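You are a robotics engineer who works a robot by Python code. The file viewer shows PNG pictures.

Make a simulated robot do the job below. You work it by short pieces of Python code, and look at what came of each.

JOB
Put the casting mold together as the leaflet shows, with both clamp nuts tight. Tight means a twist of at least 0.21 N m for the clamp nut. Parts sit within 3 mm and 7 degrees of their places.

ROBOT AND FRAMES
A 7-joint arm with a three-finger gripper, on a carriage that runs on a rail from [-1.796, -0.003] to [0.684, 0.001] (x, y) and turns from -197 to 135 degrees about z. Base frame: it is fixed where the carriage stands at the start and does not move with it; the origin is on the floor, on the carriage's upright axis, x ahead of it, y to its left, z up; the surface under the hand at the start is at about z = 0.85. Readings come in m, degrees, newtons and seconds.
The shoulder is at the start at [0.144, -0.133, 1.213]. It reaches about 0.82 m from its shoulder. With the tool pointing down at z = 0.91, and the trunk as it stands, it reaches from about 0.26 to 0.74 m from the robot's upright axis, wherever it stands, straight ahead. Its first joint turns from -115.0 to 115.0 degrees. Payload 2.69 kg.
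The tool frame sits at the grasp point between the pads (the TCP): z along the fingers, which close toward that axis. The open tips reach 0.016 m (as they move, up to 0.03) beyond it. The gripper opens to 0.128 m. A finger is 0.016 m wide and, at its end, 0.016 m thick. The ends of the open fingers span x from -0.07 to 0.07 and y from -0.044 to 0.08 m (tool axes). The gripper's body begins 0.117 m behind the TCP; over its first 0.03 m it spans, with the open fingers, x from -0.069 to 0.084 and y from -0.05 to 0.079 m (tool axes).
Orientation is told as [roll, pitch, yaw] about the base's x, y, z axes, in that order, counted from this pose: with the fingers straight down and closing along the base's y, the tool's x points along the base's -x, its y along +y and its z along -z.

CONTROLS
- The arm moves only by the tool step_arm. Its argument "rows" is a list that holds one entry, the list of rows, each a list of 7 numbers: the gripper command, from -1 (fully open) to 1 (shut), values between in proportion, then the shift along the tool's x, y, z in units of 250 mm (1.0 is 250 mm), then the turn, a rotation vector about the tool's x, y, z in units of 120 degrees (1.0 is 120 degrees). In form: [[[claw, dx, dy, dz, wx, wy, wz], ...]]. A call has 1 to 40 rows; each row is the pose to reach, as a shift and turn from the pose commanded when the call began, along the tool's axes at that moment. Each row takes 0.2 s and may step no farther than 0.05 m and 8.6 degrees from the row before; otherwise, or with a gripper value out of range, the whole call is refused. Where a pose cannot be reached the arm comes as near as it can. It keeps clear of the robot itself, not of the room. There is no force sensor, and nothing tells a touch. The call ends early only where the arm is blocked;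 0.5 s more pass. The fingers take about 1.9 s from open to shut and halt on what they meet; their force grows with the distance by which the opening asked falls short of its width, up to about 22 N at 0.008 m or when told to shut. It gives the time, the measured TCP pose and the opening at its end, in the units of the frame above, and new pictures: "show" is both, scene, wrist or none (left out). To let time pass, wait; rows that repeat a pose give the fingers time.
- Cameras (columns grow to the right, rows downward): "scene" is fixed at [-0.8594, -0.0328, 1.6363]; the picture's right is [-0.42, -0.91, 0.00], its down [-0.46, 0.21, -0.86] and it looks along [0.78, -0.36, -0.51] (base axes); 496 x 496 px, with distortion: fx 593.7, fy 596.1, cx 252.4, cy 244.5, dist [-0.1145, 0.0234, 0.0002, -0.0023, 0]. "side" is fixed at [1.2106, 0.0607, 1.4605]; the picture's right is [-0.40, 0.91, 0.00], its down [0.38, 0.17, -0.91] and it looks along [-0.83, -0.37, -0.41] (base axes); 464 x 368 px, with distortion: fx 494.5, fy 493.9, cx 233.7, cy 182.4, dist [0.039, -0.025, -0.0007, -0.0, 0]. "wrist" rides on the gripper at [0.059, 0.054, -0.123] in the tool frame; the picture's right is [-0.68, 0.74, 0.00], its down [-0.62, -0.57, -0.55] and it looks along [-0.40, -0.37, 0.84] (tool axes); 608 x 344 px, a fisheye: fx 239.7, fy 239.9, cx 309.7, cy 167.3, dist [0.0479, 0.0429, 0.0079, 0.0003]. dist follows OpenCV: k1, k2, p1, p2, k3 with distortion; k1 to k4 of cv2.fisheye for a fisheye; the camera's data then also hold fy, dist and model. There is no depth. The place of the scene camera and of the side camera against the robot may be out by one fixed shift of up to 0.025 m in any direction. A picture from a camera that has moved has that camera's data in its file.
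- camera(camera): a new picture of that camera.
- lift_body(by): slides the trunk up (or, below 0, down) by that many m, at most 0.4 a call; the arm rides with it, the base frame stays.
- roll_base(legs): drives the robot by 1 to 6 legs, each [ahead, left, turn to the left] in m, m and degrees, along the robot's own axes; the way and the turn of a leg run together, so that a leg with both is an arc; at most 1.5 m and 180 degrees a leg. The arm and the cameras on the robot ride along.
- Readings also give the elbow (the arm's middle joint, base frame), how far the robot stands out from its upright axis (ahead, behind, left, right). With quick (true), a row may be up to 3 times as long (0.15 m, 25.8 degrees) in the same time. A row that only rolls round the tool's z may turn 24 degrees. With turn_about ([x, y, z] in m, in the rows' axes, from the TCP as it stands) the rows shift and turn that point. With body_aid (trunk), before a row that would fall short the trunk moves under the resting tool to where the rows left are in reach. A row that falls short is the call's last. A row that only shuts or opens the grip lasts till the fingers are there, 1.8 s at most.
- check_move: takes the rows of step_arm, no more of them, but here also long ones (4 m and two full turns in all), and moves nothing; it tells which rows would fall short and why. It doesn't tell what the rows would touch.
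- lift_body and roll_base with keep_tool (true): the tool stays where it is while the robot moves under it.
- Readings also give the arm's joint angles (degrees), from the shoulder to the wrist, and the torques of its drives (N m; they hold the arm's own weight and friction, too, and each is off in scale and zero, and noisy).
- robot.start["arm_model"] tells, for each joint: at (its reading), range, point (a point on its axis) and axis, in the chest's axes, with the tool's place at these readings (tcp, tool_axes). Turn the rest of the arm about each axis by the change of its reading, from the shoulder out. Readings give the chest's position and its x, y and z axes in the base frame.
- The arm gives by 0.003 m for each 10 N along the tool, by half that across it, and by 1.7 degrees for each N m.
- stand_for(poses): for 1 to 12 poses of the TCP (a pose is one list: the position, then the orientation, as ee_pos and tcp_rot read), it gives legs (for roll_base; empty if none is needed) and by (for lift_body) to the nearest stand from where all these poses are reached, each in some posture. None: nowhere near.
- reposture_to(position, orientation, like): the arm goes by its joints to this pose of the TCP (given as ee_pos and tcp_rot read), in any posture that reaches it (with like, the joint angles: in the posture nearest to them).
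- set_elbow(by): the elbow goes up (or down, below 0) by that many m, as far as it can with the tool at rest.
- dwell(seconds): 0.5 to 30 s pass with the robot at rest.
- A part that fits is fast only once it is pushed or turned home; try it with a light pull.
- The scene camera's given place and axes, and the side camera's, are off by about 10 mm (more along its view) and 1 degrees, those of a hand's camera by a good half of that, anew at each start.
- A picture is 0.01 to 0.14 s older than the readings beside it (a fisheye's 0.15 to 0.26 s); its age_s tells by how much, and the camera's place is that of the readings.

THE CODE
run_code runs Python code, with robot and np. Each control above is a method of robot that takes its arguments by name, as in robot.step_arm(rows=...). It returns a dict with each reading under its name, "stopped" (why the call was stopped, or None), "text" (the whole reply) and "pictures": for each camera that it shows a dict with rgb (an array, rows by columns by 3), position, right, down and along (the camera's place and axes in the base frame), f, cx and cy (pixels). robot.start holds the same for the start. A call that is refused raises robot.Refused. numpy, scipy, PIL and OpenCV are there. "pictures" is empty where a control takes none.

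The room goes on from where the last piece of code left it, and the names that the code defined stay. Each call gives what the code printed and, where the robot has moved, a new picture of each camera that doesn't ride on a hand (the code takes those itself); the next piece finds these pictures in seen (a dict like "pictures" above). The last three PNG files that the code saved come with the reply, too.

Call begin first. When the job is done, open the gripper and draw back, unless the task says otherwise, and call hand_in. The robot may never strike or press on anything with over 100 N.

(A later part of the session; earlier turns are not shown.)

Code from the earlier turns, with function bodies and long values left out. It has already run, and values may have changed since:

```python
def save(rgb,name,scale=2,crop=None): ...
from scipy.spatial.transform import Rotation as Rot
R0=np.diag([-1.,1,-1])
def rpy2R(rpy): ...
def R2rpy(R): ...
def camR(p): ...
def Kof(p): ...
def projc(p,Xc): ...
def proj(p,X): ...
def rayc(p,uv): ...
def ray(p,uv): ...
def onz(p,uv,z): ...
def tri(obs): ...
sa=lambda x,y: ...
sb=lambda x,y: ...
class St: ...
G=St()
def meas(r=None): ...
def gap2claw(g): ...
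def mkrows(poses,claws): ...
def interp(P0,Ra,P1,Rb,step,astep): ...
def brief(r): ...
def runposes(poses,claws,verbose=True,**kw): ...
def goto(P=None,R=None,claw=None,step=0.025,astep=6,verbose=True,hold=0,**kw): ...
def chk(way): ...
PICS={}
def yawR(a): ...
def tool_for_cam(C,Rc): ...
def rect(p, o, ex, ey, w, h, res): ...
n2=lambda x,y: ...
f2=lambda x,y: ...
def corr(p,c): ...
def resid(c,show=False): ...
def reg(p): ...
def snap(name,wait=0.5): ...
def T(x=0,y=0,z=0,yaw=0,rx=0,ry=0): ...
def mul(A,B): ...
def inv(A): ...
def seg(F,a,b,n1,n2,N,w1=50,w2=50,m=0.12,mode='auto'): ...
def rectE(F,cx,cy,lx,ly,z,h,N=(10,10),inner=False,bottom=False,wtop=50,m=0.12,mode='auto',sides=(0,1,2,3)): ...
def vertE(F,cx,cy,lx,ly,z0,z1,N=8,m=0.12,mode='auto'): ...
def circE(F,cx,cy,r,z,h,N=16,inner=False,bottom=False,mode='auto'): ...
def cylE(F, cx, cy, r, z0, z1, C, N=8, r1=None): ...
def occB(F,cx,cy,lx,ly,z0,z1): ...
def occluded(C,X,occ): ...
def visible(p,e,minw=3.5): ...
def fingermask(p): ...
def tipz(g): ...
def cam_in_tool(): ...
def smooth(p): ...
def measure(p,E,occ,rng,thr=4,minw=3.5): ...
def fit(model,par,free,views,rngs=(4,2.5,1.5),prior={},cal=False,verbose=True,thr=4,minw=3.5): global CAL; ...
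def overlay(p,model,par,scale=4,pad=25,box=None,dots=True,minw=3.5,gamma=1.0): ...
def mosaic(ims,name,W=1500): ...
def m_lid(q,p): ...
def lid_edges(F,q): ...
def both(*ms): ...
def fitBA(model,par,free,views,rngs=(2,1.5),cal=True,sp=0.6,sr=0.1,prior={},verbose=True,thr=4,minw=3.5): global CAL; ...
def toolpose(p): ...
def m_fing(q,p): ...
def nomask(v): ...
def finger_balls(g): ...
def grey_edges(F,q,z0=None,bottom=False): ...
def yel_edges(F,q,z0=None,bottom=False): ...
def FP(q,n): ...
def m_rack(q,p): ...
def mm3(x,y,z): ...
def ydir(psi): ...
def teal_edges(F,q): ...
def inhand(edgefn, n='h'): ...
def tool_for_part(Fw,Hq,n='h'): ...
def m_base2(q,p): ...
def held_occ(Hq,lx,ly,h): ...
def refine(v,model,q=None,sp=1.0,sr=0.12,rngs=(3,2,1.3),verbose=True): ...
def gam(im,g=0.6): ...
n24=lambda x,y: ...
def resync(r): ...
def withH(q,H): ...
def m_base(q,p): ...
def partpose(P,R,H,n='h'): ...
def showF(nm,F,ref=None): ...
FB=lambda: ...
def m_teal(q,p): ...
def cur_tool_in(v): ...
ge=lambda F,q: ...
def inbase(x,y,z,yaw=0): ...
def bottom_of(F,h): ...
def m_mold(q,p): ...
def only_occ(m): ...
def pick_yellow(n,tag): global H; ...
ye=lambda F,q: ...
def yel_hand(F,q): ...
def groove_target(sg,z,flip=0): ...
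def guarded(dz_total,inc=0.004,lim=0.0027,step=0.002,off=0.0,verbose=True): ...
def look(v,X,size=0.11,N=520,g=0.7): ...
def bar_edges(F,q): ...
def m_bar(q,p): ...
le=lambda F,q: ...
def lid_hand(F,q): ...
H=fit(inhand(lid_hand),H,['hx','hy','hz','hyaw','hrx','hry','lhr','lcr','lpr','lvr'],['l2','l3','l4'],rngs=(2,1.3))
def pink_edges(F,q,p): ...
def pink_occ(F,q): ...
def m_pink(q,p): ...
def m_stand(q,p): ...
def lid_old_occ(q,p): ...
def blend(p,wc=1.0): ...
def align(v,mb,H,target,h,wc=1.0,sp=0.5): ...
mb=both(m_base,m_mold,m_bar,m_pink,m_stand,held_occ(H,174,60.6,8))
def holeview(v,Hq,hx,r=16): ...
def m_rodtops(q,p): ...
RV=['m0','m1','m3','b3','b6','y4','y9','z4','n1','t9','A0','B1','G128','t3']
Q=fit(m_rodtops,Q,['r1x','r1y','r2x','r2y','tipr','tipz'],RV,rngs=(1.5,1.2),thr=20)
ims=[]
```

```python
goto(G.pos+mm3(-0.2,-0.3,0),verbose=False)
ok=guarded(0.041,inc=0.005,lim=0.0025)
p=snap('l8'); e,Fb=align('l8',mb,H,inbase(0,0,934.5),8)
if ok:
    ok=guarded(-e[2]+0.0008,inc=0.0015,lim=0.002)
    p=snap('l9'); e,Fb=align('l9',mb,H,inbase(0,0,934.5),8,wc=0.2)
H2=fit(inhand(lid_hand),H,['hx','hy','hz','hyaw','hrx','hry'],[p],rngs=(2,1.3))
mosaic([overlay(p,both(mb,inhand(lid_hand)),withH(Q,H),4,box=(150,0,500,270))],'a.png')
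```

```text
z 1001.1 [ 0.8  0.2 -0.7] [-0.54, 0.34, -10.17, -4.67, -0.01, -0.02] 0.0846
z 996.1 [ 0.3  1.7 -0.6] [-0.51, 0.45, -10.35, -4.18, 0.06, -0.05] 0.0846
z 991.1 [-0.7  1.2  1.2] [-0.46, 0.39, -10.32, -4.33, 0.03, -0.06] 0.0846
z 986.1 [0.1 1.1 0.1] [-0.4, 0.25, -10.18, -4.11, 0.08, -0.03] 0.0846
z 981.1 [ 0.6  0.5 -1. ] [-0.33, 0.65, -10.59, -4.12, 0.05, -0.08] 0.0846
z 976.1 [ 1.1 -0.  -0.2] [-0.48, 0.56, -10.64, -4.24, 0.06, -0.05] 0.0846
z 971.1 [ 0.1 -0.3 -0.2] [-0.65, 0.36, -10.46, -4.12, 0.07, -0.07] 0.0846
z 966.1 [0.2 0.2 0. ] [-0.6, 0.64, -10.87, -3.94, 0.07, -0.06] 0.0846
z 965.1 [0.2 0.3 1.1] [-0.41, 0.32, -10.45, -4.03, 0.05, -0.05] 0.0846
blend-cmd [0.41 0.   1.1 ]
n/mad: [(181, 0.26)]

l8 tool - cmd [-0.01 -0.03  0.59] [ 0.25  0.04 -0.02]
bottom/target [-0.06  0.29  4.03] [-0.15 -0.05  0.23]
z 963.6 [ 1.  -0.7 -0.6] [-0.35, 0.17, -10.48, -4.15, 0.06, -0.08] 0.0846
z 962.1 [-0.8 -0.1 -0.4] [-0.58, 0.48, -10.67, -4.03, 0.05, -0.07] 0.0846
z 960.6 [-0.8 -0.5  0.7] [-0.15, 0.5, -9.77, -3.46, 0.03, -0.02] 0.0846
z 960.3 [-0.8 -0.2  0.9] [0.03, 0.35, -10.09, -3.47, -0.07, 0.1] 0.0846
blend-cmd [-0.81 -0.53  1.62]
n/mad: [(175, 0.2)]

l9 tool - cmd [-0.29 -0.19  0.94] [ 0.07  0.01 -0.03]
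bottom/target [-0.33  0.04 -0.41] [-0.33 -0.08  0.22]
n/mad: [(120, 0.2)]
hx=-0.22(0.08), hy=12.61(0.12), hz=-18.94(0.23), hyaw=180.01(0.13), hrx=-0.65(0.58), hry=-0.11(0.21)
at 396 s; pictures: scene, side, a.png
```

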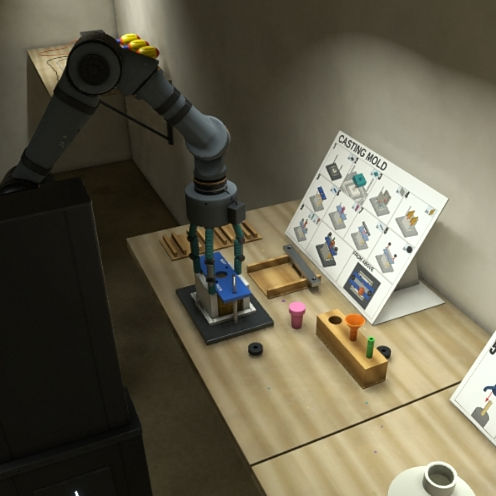

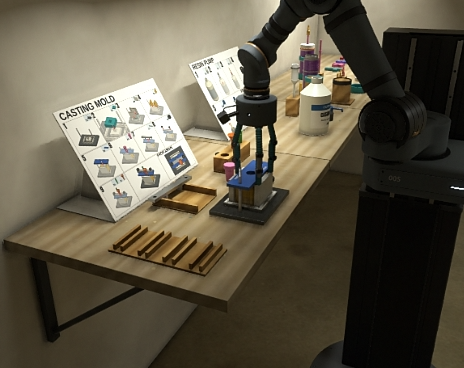

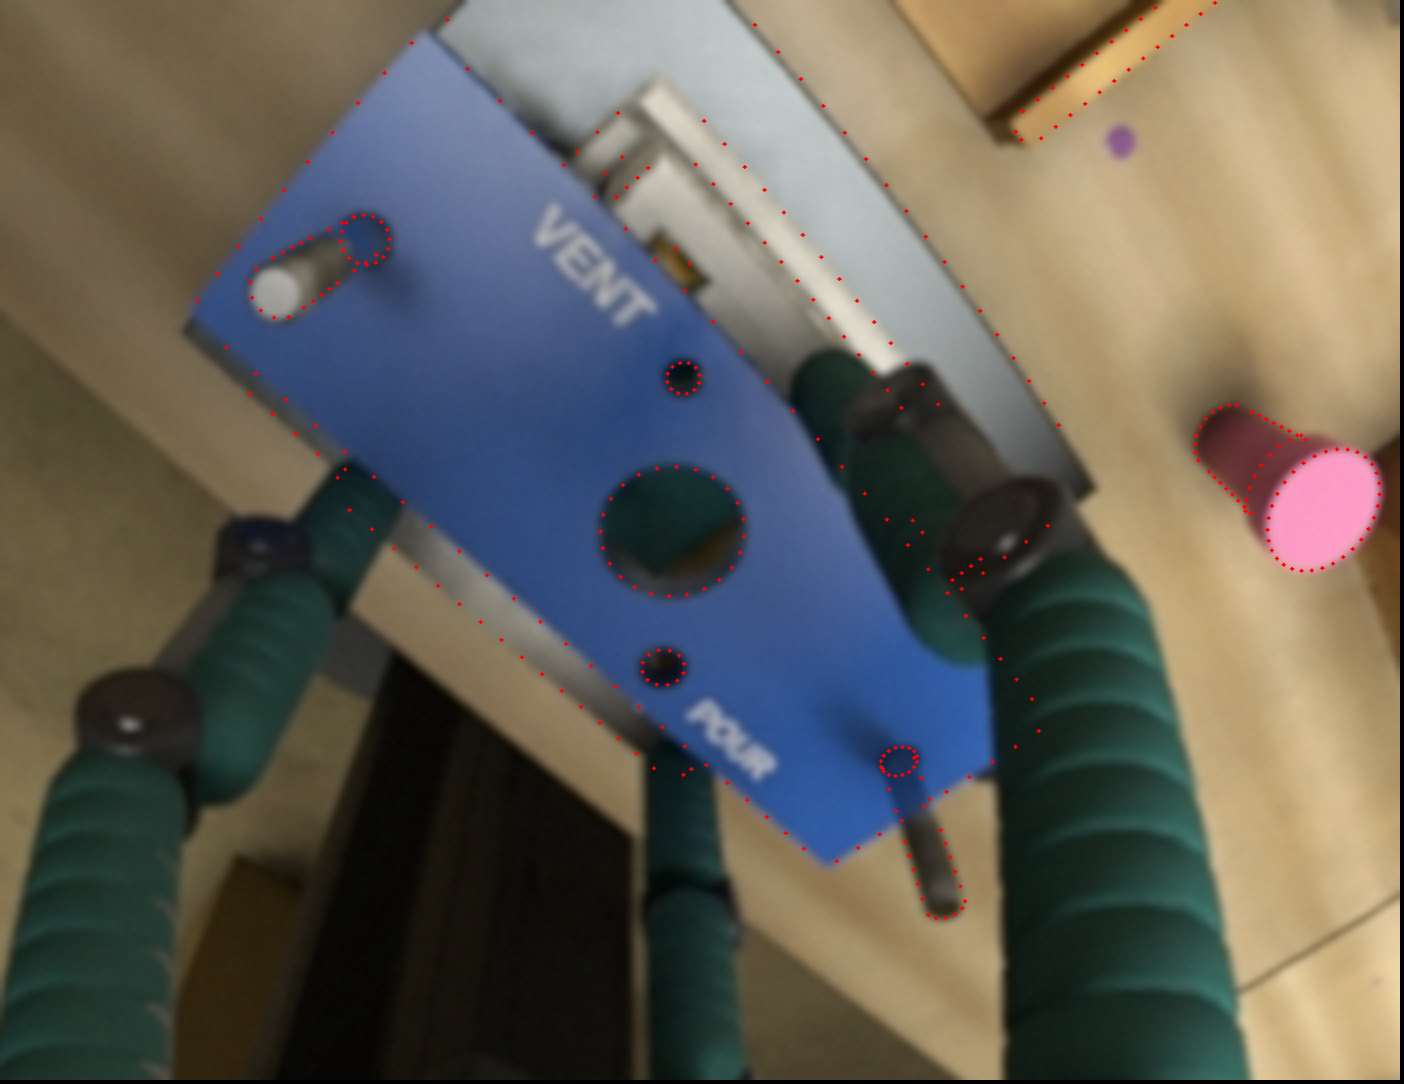

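```python
goto(G.pos+mm3(0,0,1.0),step=0.002)
goto(claw=gap2claw(0.100))
goto(G.pos+[0,0,0.02],step=0.005)
goto([G.pos[0],G.pos[1],1.035],step=0.015); p=snap('o0'); blend(p)
goto([0.114,-0.40,1.035],yawR(-90),astep=8,claw=-1); p=snap('o1'); blend(p)
for k in('lhr','lcr','lpr','lvr'): Q[k]=H[k]
Q.update(lx=Q['bx'],ly=Q['by'],lz=942.3,lyaw=0.3)
def m_lid(q,p):
    F=FP(q,'l'); E=rectE(F,0,0,q['lL'],q['lW'],0,8,(24,10),mode='sil',m=0.05)
    if not q.get('pinkin'): E+=circE(F,0,0,q['lcr']-0.2,0,6,24,inner=True,mode='top')
    E+=circE(F,q['lpx'],q['lpy'],q['lpr']-.2,0,6,12,inner=True,mode='top')+circE(F,q['lvx'],q['lvy'],q['lvr']-.2,0,6,12,inner=True,mode='top')
    return E,[occB(F,0,0,q['lL'],q['lW'],-8,0)]
ms=both(m_base,m_lid,m_mold,m_pink,m_stand,m_bar)
Q=fitBA(ms,Q,['lx','ly','lz','lyaw'],['o0','o1'],cal=False,rngs=(2,1.5,1.2)); showF('lid/base',FP(Q,'l'),FB())
goto([-0.06,-0.46,1.03],yawR(-90)); p=snap('p0'); blend(p)
goto([-0.13,-0.52,1.0],yawR(-137),astep=8); p=snap('p1'); blend(p)
save(PICS['p0']['rgb'],'b.png',2.4);save(PICS['p1']['rgb'],'c.png',2.4)
mosaic([overlay(v,ms,Q,2.4,box=(150,0,450,230)) for v in ['o0','o1']],'a.png')
```

```text
t=396.8 pos [0.1133, -0.3702, 0.9613] rot [-0.1, 0.0, -179.7] gap 0.0846 err(mm) [-0.8 -0.   0. ] q [14.8, 91.8, 27.2, 110.9, -12.8, 48.9, 60.3]  
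t=397.6 pos [0.1133, -0.3702, 0.9613] rot [-0.1, 0.0, -179.7] gap 0.0998 err(mm) [-0.8 -0.   0. ] q [14.8, 91.7, 27.2, 110.9, -12.9, 49.0, 60.4]  
t=398.9 pos [0.1161, -0.3703, 0.9799] rot [-0.1, 0.0, -179.7] gap 0.0998 err(mm) [ 2.  -0.1 -1.4] q [15.7, 90.7, 24.3, 110.0, -14.1, 53.3, 59.2]  
t=400.1 pos [0.114, -0.3698, 1.0344] rot [-0.1, 0.0, -179.7] gap 0.0998 err(mm) [-0.1  0.4 -0.6] q [18.7, 87.8, 17.7, 106.1, -18.0, 66.0, 55.2]  
t=403.3 pos [0.1139, -0.3997, 1.0342] rot [0.1, 0.3, -90.0] gap 0.1275 err(mm) [-0.1  0.3 -0.8] q [27.1, 77.6, 18.9, 104.1, -18.5, 67.1, -33.0]  
n/mad: [(305, 0.21), (385, 0.22)]
lx=113.96(0.11), ly=-382.83(0.07), lz=941.29(0.24), lyaw=0.36(0.09)
lid/base [ -0.46   0.09 941.29] [0.   0.   0.17]
t=405.9 pos [-0.0612, -0.4595, 1.0294] rot [0.0, 0.3, -90.3] gap 0.1275 err(mm) [-1.2  0.5 -0.6] q [51.4, 71.7, 30.8, 84.5, -21.7, 76.7, -54.4]  
t=408.0 pos [-0.1294, -0.5192, 0.9995] rot [0.0, 0.0, -137.6] gap 0.1275 err(mm) [ 0.6  0.8 -0.5] q [62.9, 61.8, 45.8, 63.5, -24.2, 84.0, -11.6]
at 408 s; pictures: scene, side, b.png, c.png, a.png
```

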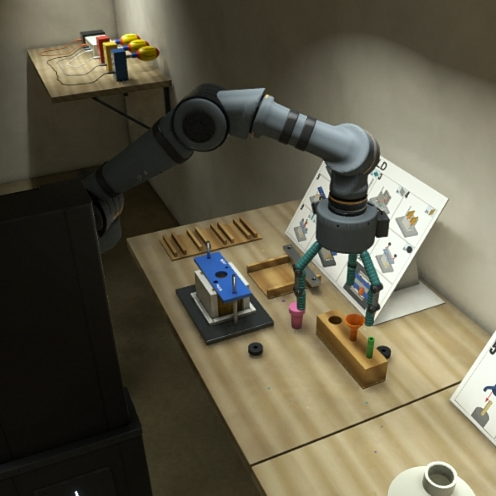

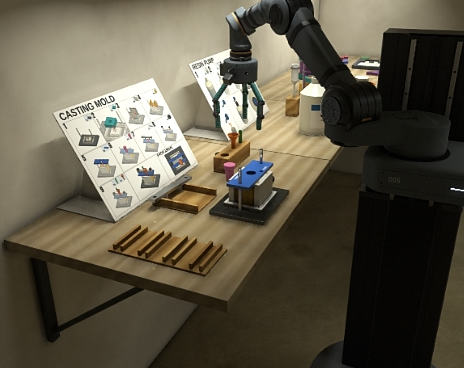

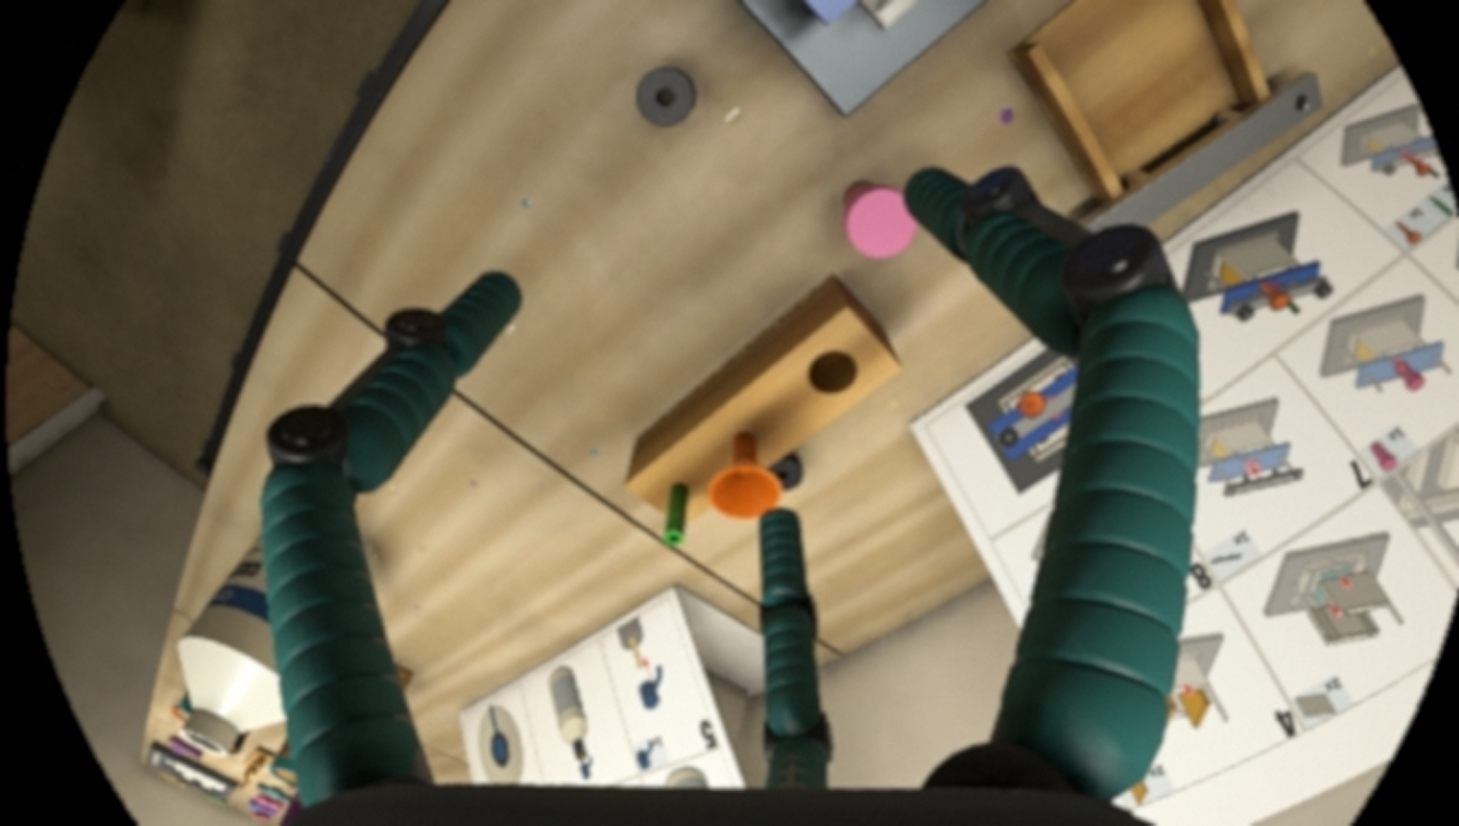

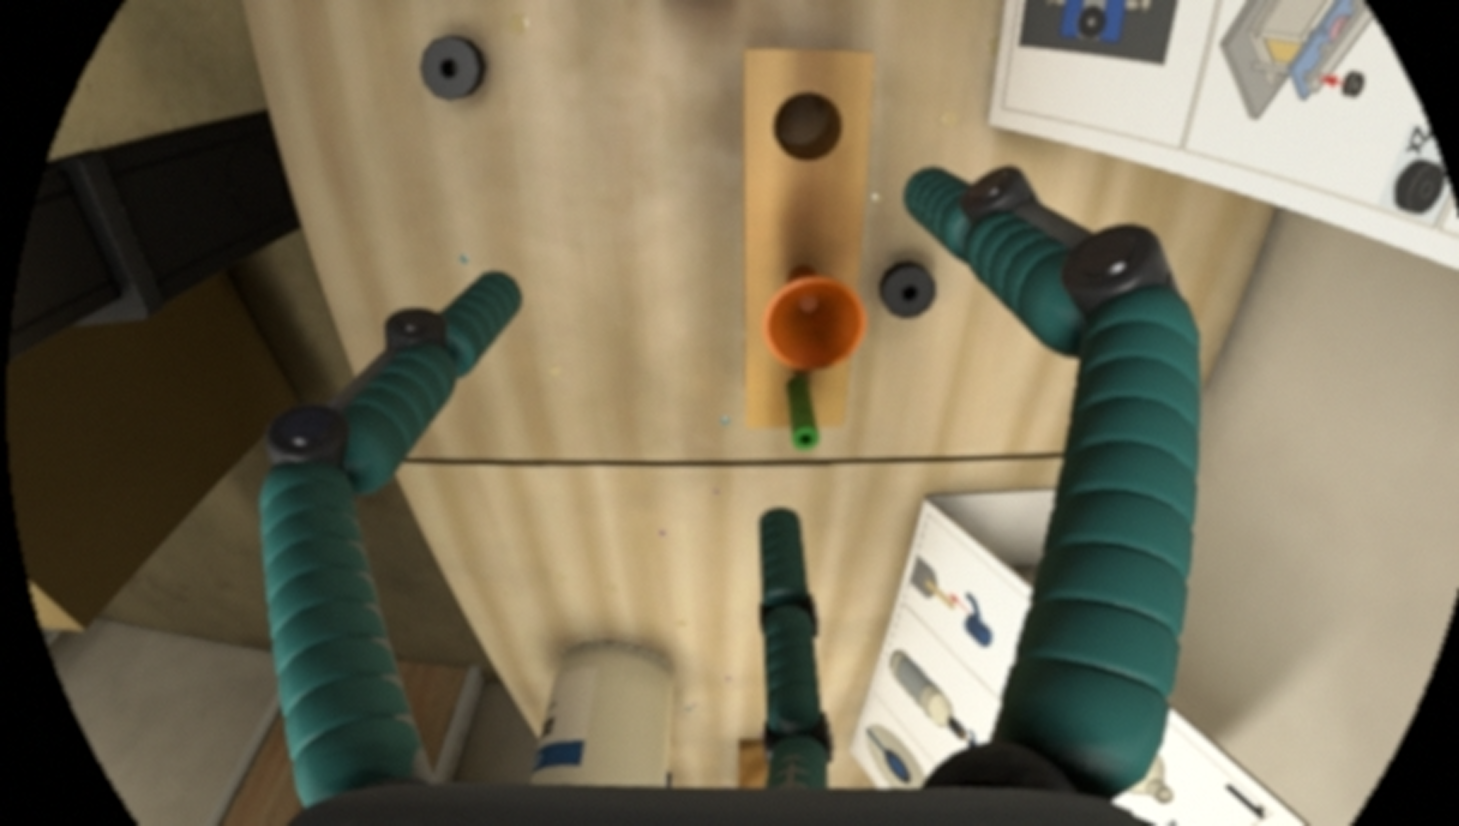

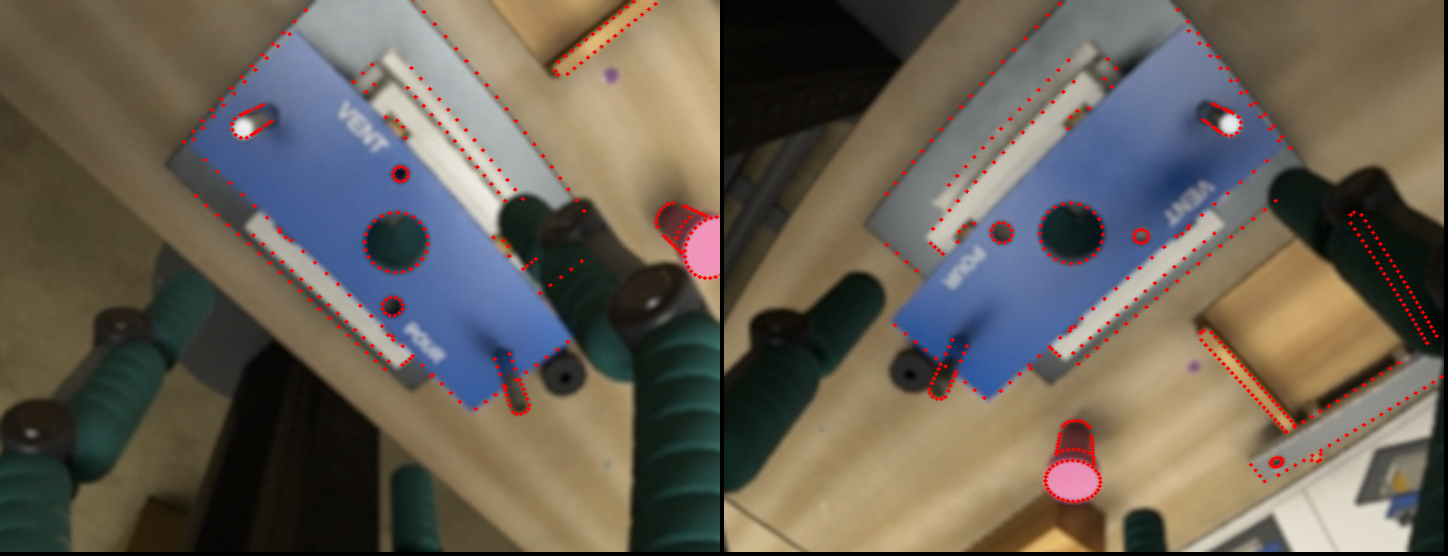

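```python
Pg=mm3(Q['kx'],Q['ky'],Q['kz']+19.6)
goto([-0.06,-0.50,1.02],yawR(-160),claw=gap2claw(0.052))
goto([Pg[0],Pg[1],1.0],yawR(-180))
goto(Pg+[0,0,0.018],step=0.015); p=snap('k0'); blend(p)
P1,R1=refine('k0',ms,sp=0.5); F=mul(inv((P1,R1@R0)),FP(Q,'k')); showF('pink in tool',F)
d=F[0]*1000; assert np.abs(d[:2]).max()<2.5
goto(G.pos+(G.R@R0)@mm3(d[0]*.8,d[1]*.8,d[2]+19.6),step=0.006)
goto(claw=1); gk=G.last['finger_gap']
goto(G.pos+[0,0,0.008],step=0.004); p=snap('k1')
def pink_hand(q,p):
    P,R=toolpose(p); F=mul((P,R@R0),FP(q,'h')); return m_pinkF(F,q,p)
def m_pinkF(F,q,p):
    return pink_edges(F,q,p),[occB(F,0,0,1.4*q['kr'],1.4*q['kr'],-q['kh']+.5,-.5),occB(mul(F,T(0,0,0,45)),0,0,1.4*q['kr'],1.4*q['kr'],-q['kh']+.5,-.5)]
H=dict(Q,hx=0,hy=0,hz=-19.6,hyaw=0,hrx=0,hry=0)
H=fit(pink_hand,H,['hx','hy','hz','hrx','hry'],['k1'],prior=dict(hx=.5,hy=.5,hz=1))
mosaic([overlay('k1',pink_hand,H,7,20)],'a.png')
```

```text
t=409.8 pos [-0.0608, -0.5011, 1.0189] rot [0.0, 0.1, -160.1] gap 0.0517 err(mm) [-0.8 -1.1 -1.1] q [49.5, 70.9, 39.7, 70.4, -23.8, 83.0, 15.7]  
t=411.1 pos [-0.0057, -0.5, 0.9989] rot [0.0, 0.1, 179.6] gap 0.0517 err(mm) [-0.5  0.3 -1.1] q [39.3, 75.9, 40.9, 73.2, -21.9, 77.8, 43.0]  
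t=412.6 pos [-0.0055, -0.4997, 0.9394] rot [0.1, 0.2, 179.8] gap 0.0517 err(mm) [-0.3  0.6 -0.6] q [33.2, 82.4, 49.6, 72.1, -18.6, 68.6, 45.6]  
n/mad: [(278, 0.44)]

k0 tool - cmd [ 0.3   0.42 -0.17] [-0.25 -0.14 -0.03]
pink in tool [  0.38   0.26 -37.43] [   0.25    0.14 -179.97]
t=414.0 pos [-0.0046, -0.5004, 0.9216] rot [0.1, 0.2, 179.8] gap 0.0517 err(mm) [ 0.9  0.1 -0.5] q [32.6, 83.0, 51.7, 72.2, -17.7, 65.8, 46.5]  
t=414.7 pos [-0.0045, -0.5001, 0.9216] rot [-0.1, 0.2, 179.7] gap 0.0333 err(mm) [ 1.   0.4 -0.5] q [32.6, 83.0, 51.7, 72.2, -17.7, 65.8, 46.5]  
t=415.4 pos [-0.0057, -0.5003, 0.9307] rot [-0.1, 0.2, 179.7] gap 0.0333 err(mm) [-0.2  0.2  0.6] q [33.0, 82.7, 50.8, 72.2, -18.1, 67.0, 46.1]  
n/mad: [(24, 0.07)]
hx=0.66(0.40), hy=0.05(0.68), hz=-21.19(1.46), hrx=-0.16(0.56), hry=0.51(0.42)
at 416 s; pictures: scene, side, a.png
```

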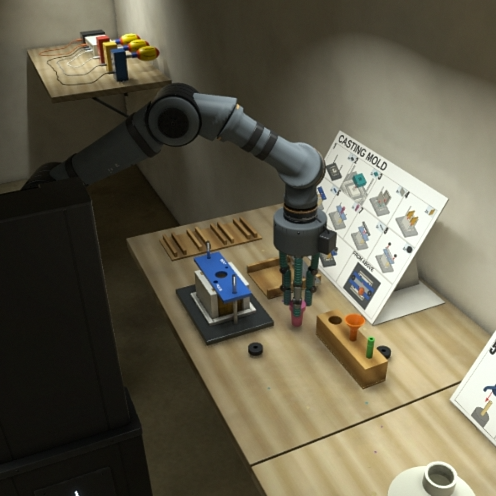

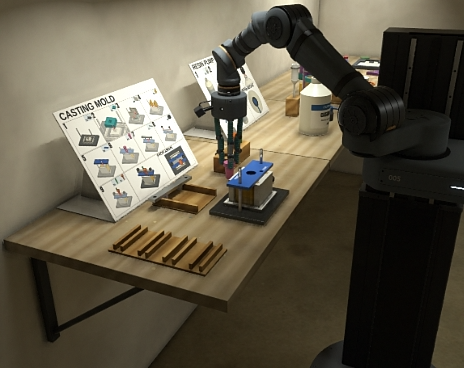

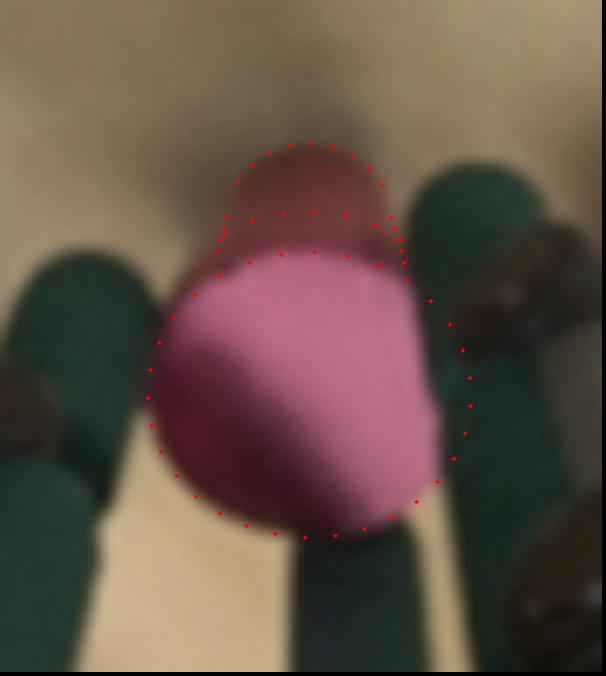

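```python
H.update(hx=0.1,hy=0.1,hz=-19.8,hrx=0,hry=0)
goto([G.pos[0],G.pos[1],1.07],step=0.02)
FLd=FP(Q,'l'); tg=lambda z:mul(FLd,T(0,0,z,180))
P,R=tool_for_part(tg(50+6),H)
goto([P[0],P[1],1.07],R,step=0.02); assert abs(G.last['finger_gap']-gk)<0.001
goto(P,R,step=0.012); p=snap('k2')
Q['pinkin']=0
def pink_occ_hand(q,p): return [],[occB(partpose(*toolpose(p),H),0,0,34,34,-12,0),occB(partpose(*toolpose(p),H),0,0,25,25,-50,0)]
mb=both(m_base,m_lid,m_mold,m_stand,m_bar,pink_occ_hand)
e,Fb=align('k2',mb,H,tg(0),50)
mosaic([overlay('k2',both(mb,pink_hand),withH(Q,H),4,box=(150,0,500,270))],'a.png')
```

```text
t=417.8 pos [-0.0071, -0.4991, 1.0687] rot [0.0, 0.1, 179.7] gap 0.0333 err(mm) [-1.6  1.4 -1.3] q [43.8, 71.0, 35.5, 67.2, -27.4, 92.4, 37.8]  
t=420.1 pos [0.1138, -0.3809, 1.0695] rot [-0.1, 0.1, -179.8] gap 0.0333 err(mm) [-0.3  1.8 -0.5] q [15.7, 90.6, 18.8, 95.3, -21.8, 77.9, 51.5]  
t=421.4 pos [0.1142, -0.3828, 1.0159] rot [-0.1, 0.1, -179.8] gap 0.0333 err(mm) [ 0.1 -0.1 -1.2] q [12.4, 93.8, 24.4, 100.1, -17.5, 65.2, 55.7]  
blend-cmd [-0.46  0.11  0.25]
n/mad: [(212, 0.41)]

k2 tool - cmd [-0.55  0.73 -0.17] [ 0.08 -0.14 -0.16]
bottom/target [ 0.38 -0.83  5.83] [-0.08  0.14 -0.16]
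at 422 s; pictures: scene, side, a.png
```

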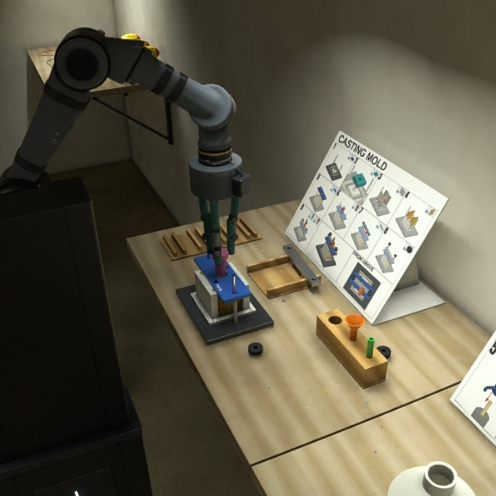

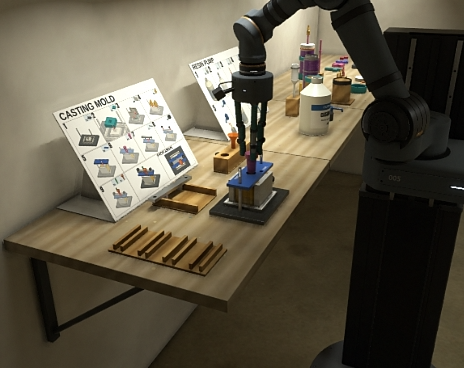

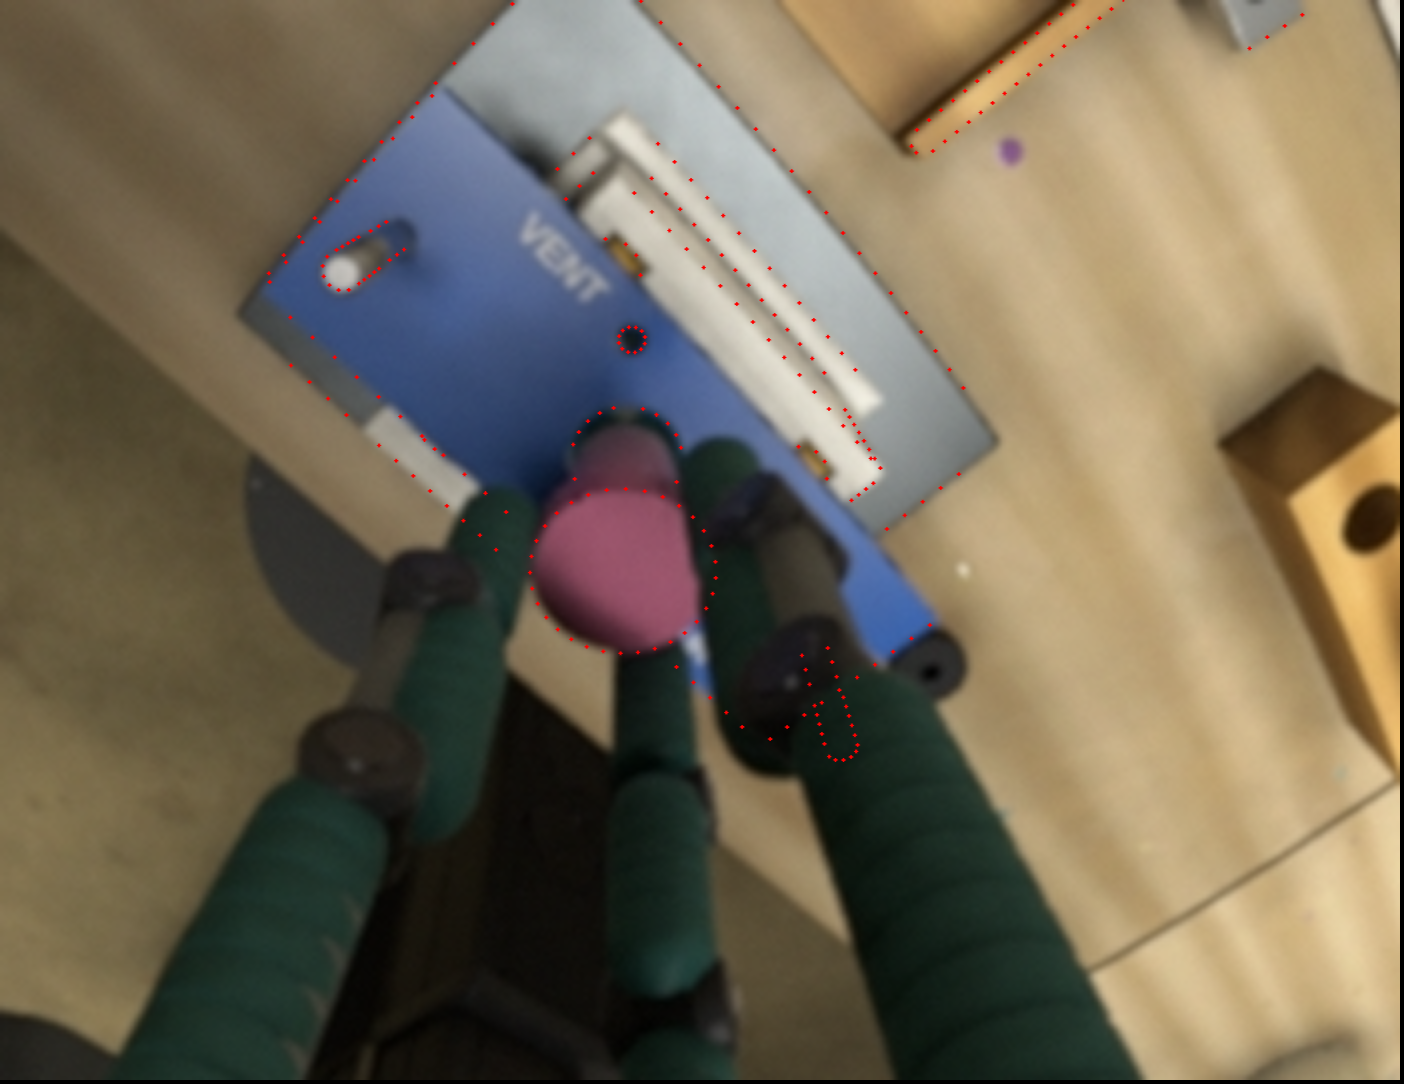

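```python
goto(G.pos+e*[0.7,0.7,0],verbose=False)
ok=guarded(-e[2]+0.036,inc=0.006,lim=0.0025,step=0.003)
p=snap('k3'); e,Fb=align('k3',mb,H,tg(-39),50)
if ok:
    ok=guarded(-e[2]+0.0015,inc=0.0015,lim=0.002)
    p=snap('k4'); e,Fb=align('k4',mb,H,tg(-39),50,wc=0.2)
mosaic([overlay(p,both(mb,pink_hand),withH(Q,H),4,box=(150,0,500,270))],'a.png')
```

```text
z 1011.1 [ 0.3 -0.7  1.2] [-0.51, 0.66, -11.07, -4.5, 0.06, -0.06] 0.0333
z 1005.1 [-1.3 -1.2  0. ] [-0.71, 0.37, -11.17, -4.53, 0.11, -0.06] 0.0333
z 999.1 [1.2 0.4 0.2] [0.11, 0.05, -10.46, -5.06, 0.03, -0.06] 0.0333
z 993.1 [ 0.2 -1.7  0. ] [-0.69, 0.44, -11.18, -4.26, 0.03, -0.06] 0.0333
z 987.1 [ 0.5 -0.2 -0.7] [-0.54, 0.37, -10.89, -4.51, 0.04, -0.07] 0.0333
z 981.1 [-0.2 -0.6 -1. ] [-0.61, 0.55, -11.77, -4.42, 0.06, -0.07] 0.0333
z 975.3 [ 1.2  0.1 -0.3] [-0.52, 0.42, -11.6, -4.26, 0.05, -0.03] 0.0333
blend-cmd [0.64 0.   0.7 ]
n/mad: [(199, 0.41)]

k3 tool - cmd [0.19 0.44 0.14] [ 0.01 -0.13 -0.21]
bottom/target [-0.62  0.13  3.31] [-0.01  0.13 -0.21]
z 973.8 [-0.7 -0.2 -1.4] [-0.24, 0.03, -11.11, -4.3, -0.04, 0.03] 0.0333
z 972.3 [-0.7 -0.3  0. ] [-0.22, 0.09, -9.21, -3.66, -0.16, -0.22] 0.0333
z 970.8 [-0.7 -0.3  1.5] [0.01, 0.46, -8.31, -3.17, -0.1, -0.26] 0.0333
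z 970.5 [-0.7 -0.3  1.8] [0.3, 0.38, -8.99, -3.39, -0.03, -0.16] 0.0333
blend-cmd [-0.7  -0.47  2.73]
n/mad: [(187, 0.3)]

k4 tool - cmd [-0.19  0.13  2.94] [-0.03 -0.07 -0.27]
bottom/target [-0.16  0.48  1.3 ] [ 0.03  0.07 -0.27]
at 430 s; pictures: scene, side, a.png
```

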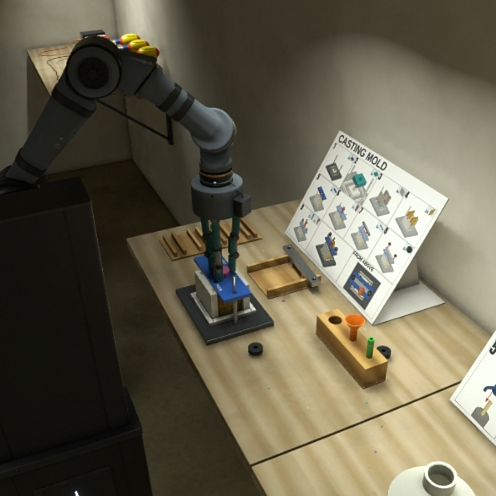

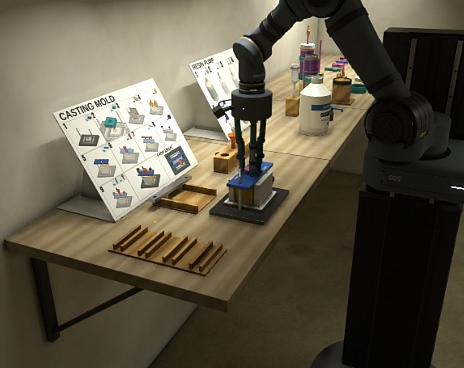

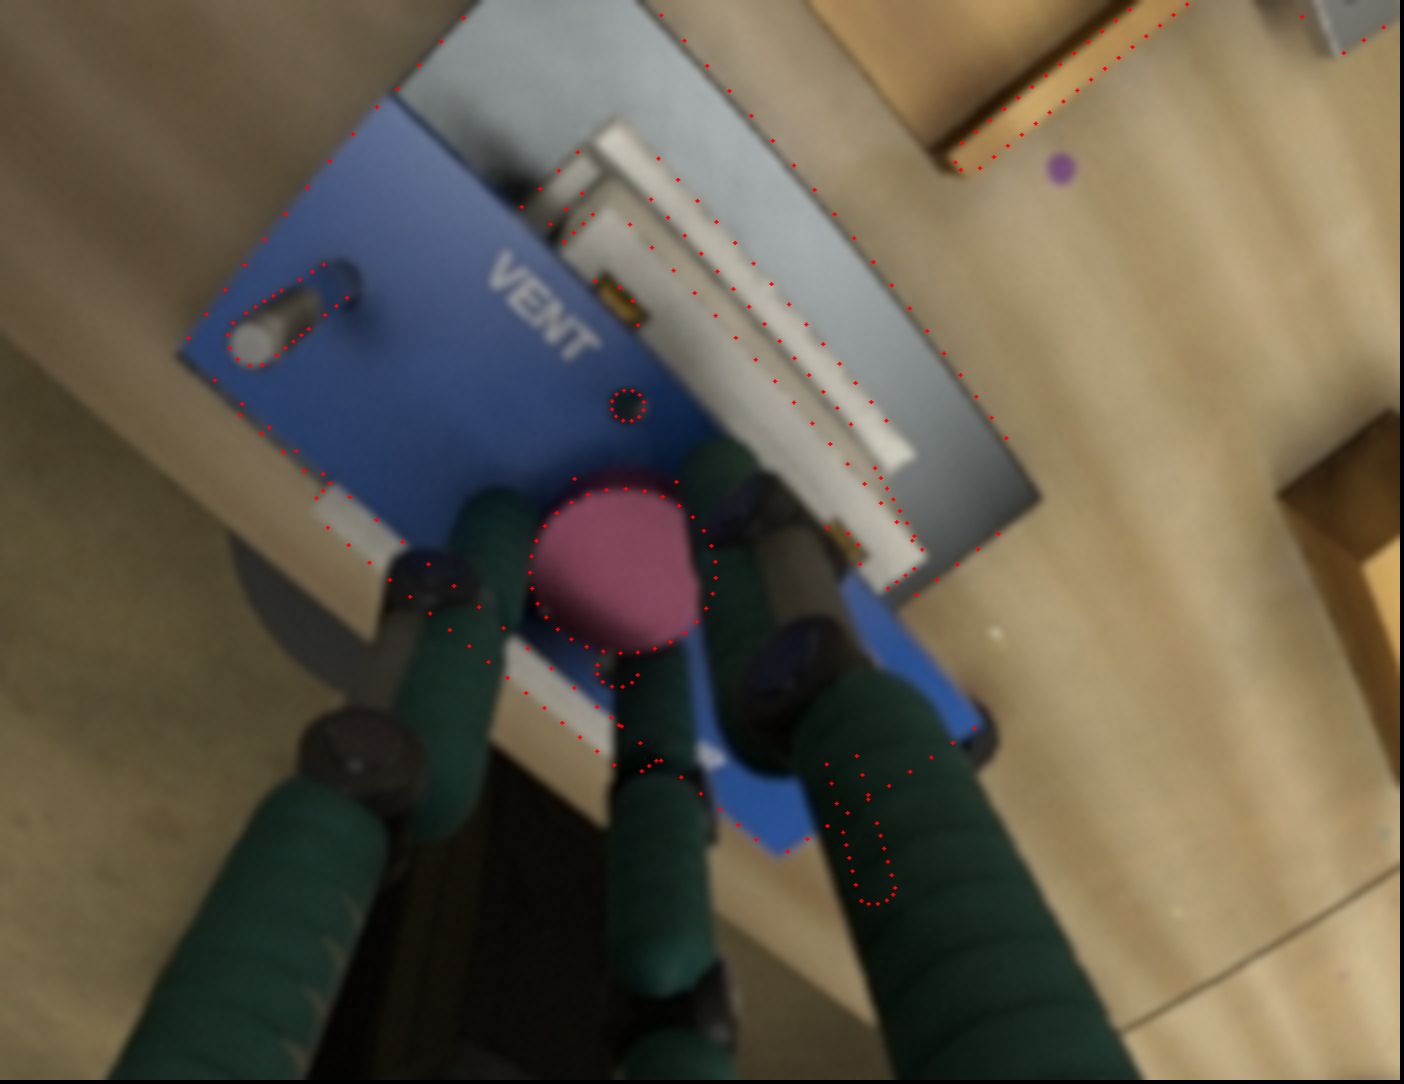

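```python
goto(G.pos+mm3(0,0,3.0),step=0.002)
goto(claw=gap2claw(0.050))
goto(G.pos+[0,0,0.02],step=0.005)
goto([G.pos[0],G.pos[1],1.035],step=0.015)
goto([0.114,-0.40,1.03],yawR(-227),astep=8,claw=-1); p=snap('q0'); blend(p)
goto([0.114,-0.385,1.03],yawR(-137),astep=8); p=snap('q1'); blend(p)
goto([0.114,-0.385,1.03],yawR(-47),astep=8); p=snap('q2'); blend(p)
Q.update(pinkin=1,kx=Q['lx'],ky=Q['ly'],kz=953)
def m_pink(q,p):
    F=FP(q,'k'); return circE(F,0,0,q['kr'],0,q['kh'],32,mode='top'),[occB(F,0,0,1.7*q['kr'],1.7*q['kr'],-q['kh']+.5,-.8)]
ms=both(m_base,m_lid,m_mold,m_pink,m_stand,m_bar)
Q=fitBA(ms,Q,['lx','ly','lz','lyaw','kx','ky','kz','WAx','WAy','WAyaw','WBx','WBy','WByaw','WAz','WBz'],['q0','q1','q2'],cal=False,rngs=(2.5,1.5,1.2),sp=0.5)
for n in('l','k','WA','WB'): showF(n,FP(Q,n),FB())
mosaic([overlay(v,ms,Q,3.5,box=(200,0,410,200)) for v in ['q0','q1','q2']],'a.png')
```

```text
t=430.8 pos [0.1135, -0.3835, 0.9724] rot [0.0, 0.2, -180.0] gap 0.0333 err(mm) [-0.8 -0.2 -1.1] q [10.3, 95.6, 29.7, 102.5, -14.6, 55.8, 58.8]  
t=431.6 pos [0.1136, -0.3836, 0.9725] rot [0.0, 0.2, -180.0] gap 0.0508 err(mm) [-0.7 -0.3 -1. ] q [10.4, 95.6, 29.7, 102.5, -14.6, 55.8, 58.8]  
t=432.9 pos [0.1137, -0.3826, 0.9932] rot [0.0, 0.2, -179.9] gap 0.0508 err(mm) [-0.6  0.7 -0.3] q [11.4, 94.6, 27.2, 101.7, -15.8, 59.8, 57.6]  
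t=434.0 pos [0.1149, -0.3832, 1.0352] rot [0.0, 0.2, -180.0] gap 0.0508 err(mm) [0.6 0.1 0.2] q [14.0, 92.0, 22.2, 98.9, -18.8, 69.3, 54.5]  
t=435.6 pos [0.1139, -0.399, 1.03] rot [-0.3, 0.1, 132.6] gap 0.1274 err(mm) [-0.1  1.   0. ] q [13.2, 92.2, 25.9, 93.4, -19.6, 71.7, 101.9]  
t=438.8 pos [0.1151, -0.3834, 1.0293] rot [0.1, -0.1, -137.0] gap 0.1274 err(mm) [ 1.1  1.6 -0.7] q [15.7, 90.3, 21.6, 100.7, -18.4, 67.6, 12.4]  
t=442.3 pos [0.1143, -0.3844, 1.0296] rot [0.1, 0.1, -47.0] gap 0.1274 err(mm) [ 0.3  0.6 -0.4] q [20.8, 85.0, 19.4, 104.3, -18.0, 66.2, -76.8]  
n/mad: [(258, 0.16), (367, 0.26), (402, 0.22)]
lx=114.21(0.09), ly=-382.69(0.08), lz=942.20(0.18), lyaw=0.29(0.07), kx=114.27(0.09), ky=-383.40(0.09), kz=954.91(0.23), WAx=114.64(0.11), WAy=-418.29(0.09), WAyaw=0.69(0.15), WBx=114.27(0.13), WBy=-346.95(0.09), WByaw=180.40(0.14), WAz=935.11(0.24), WBz=935.03(0.26)
l [ -0.21   0.22 942.2 ] [0.  0.  0.1]
k [ -0.15  -0.48 954.91] [ 0.    0.   -0.19]
WA [  0.1  -35.38 935.11] [0.   0.   0.51]
WB [ -0.03  35.97 935.03] [   0.      0.   -179.79]
at 443 s; pictures: scene, side, a.png
```

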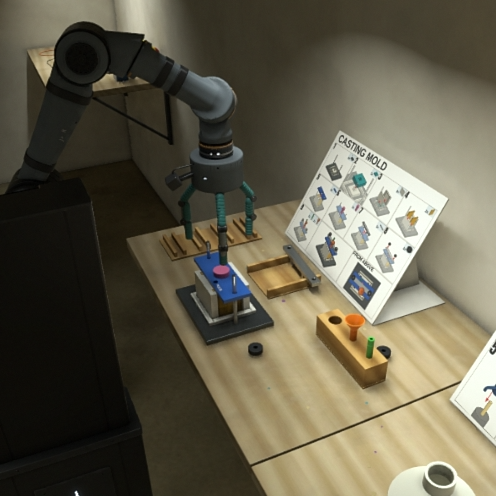

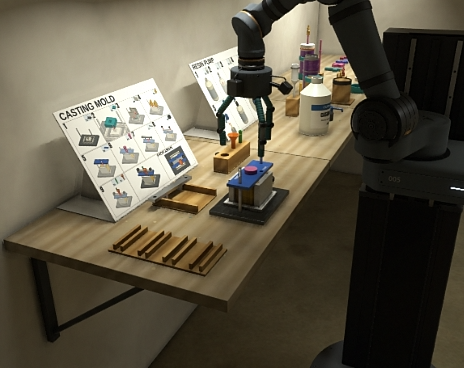

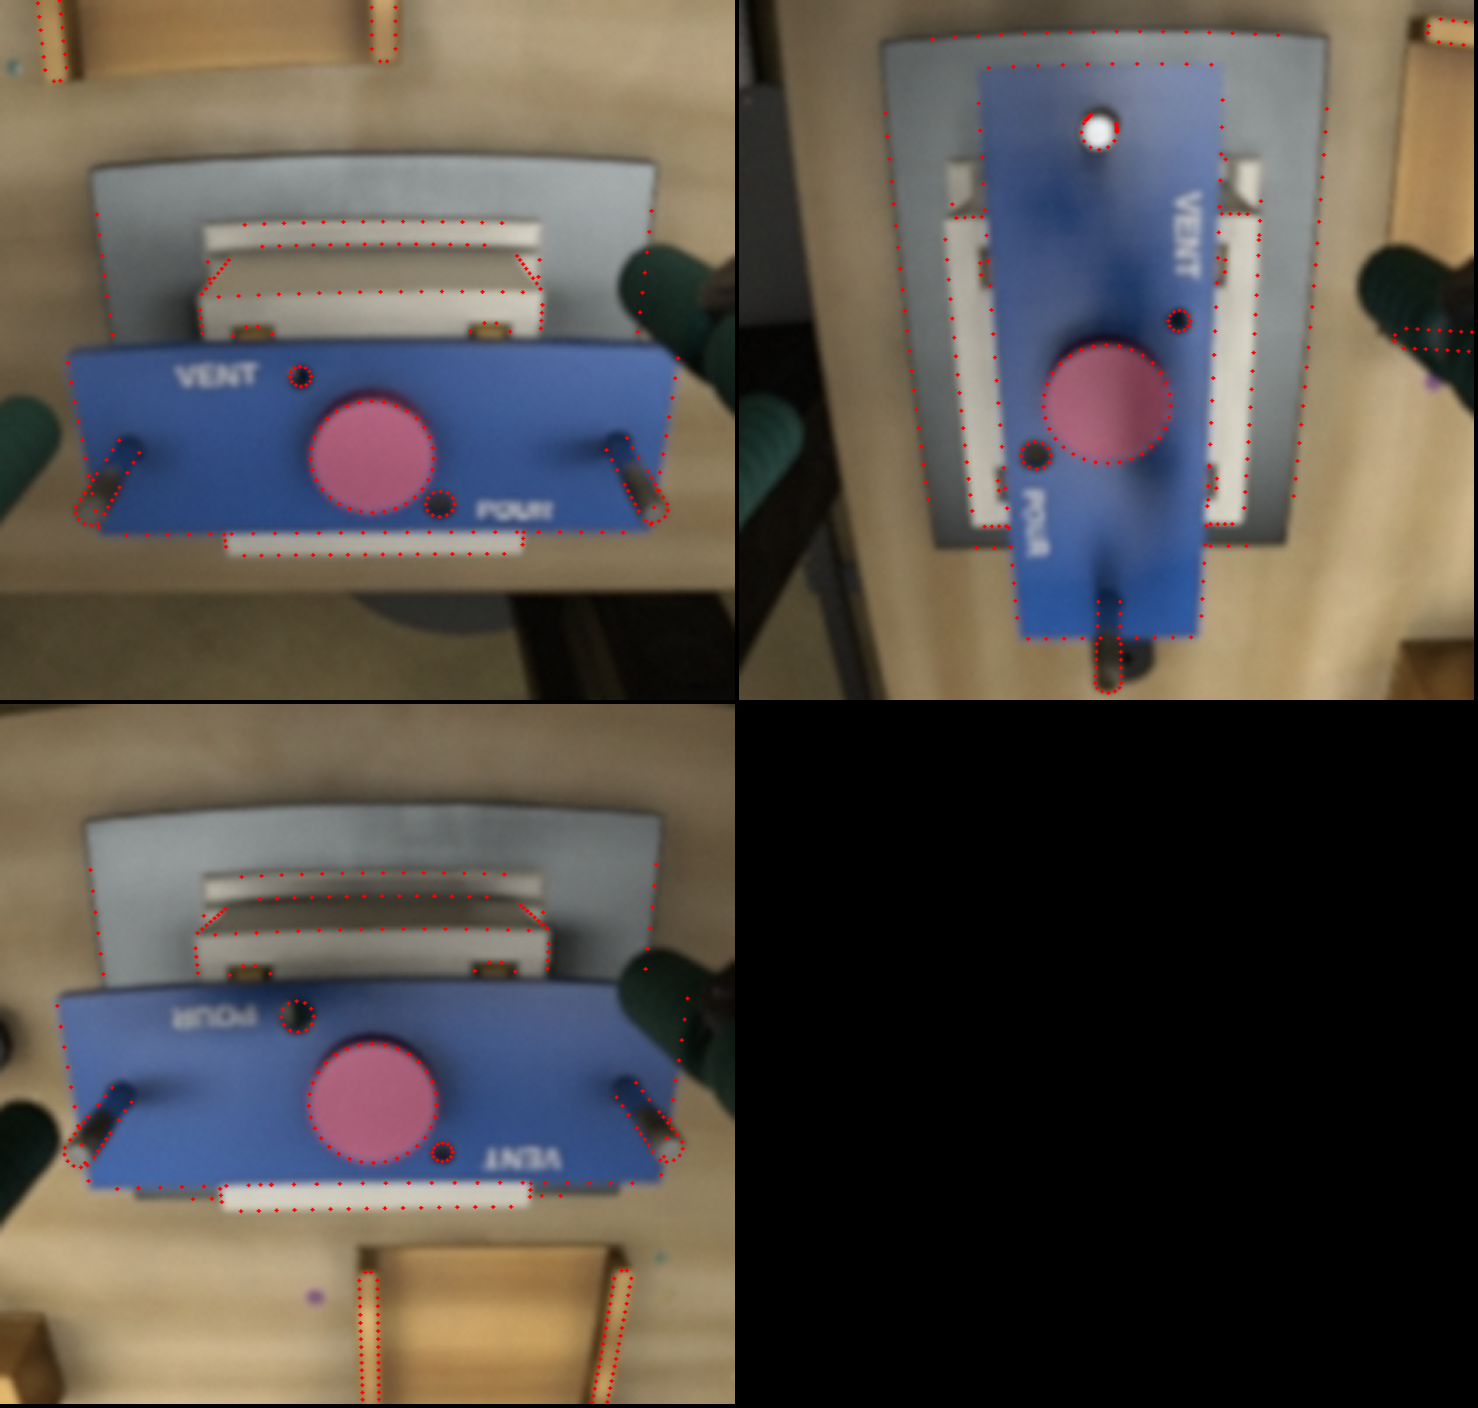

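```python
print('leaflet foot',onz(PICS['n3'],[n24(730,396),n24(500,394),n24(1045,402)],0.853))
psi=-180+Q['ryaw']
Pg=mm3(Q['rx'],Q['ry'],904.0)-ydir(psi)*0.0061
goto([0.14,-0.50,1.03],yawR(-120),astep=8,claw=gap2claw(0.052))
goto([Pg[0],Pg[1],1.0],yawR(psi),astep=8)
goto(Pg+[0,0,0.02],step=0.012); p=snap('r0'); blend(p)
P1,R1=refine('r0',ms,sp=0.5); F=mul(inv((P1,R1@R0)),FP(Q,'r')); showF('bar in tool',F)
mosaic([overlay('r0',ms,Q,2.4,box=(0,0,608,344))],'a.png')
```

```text
leaflet foot [[ 0.1616 -0.6487  0.853 ]
 [ 0.0305 -0.6469  0.853 ]
 [ 0.3486 -0.653   0.853 ]]
t=445.5 pos [0.1387, -0.501, 1.0294] rot [0.0, 0.2, -120.2] gap 0.0519 err(mm) [-1.3 -1.  -0.6] q [25.6, 72.7, 38.4, 72.2, -23.5, 82.4, -1.8]  
t=447.8 pos [0.1619, -0.5919, 1.0003] rot [-0.4, 0.0, 175.1] gap 0.0519 err(mm) [-1.2  1.3  0.3] q [40.2, 51.9, 55.9, 44.4, -29.0, 95.9, 63.8]  
t=449.5 pos [0.1623, -0.5933, 0.9227] rot [-0.3, 0.0, 175.3] gap 0.0519 err(mm) [-0.8 -0.1 -1.3] q [34.9, 58.2, 64.3, 45.3, -24.2, 83.9, 67.3]  
n/mad: [(196, 0.27)]

r0 tool - cmd [-0.26 -0.07  0.1 ] [ 0.25 -0.08  0.01]
bar in tool [ -0.2    6.19 -41.11] [ -0.25   0.06 179.99]
at 450 s; pictures: scene, side, a.png
```

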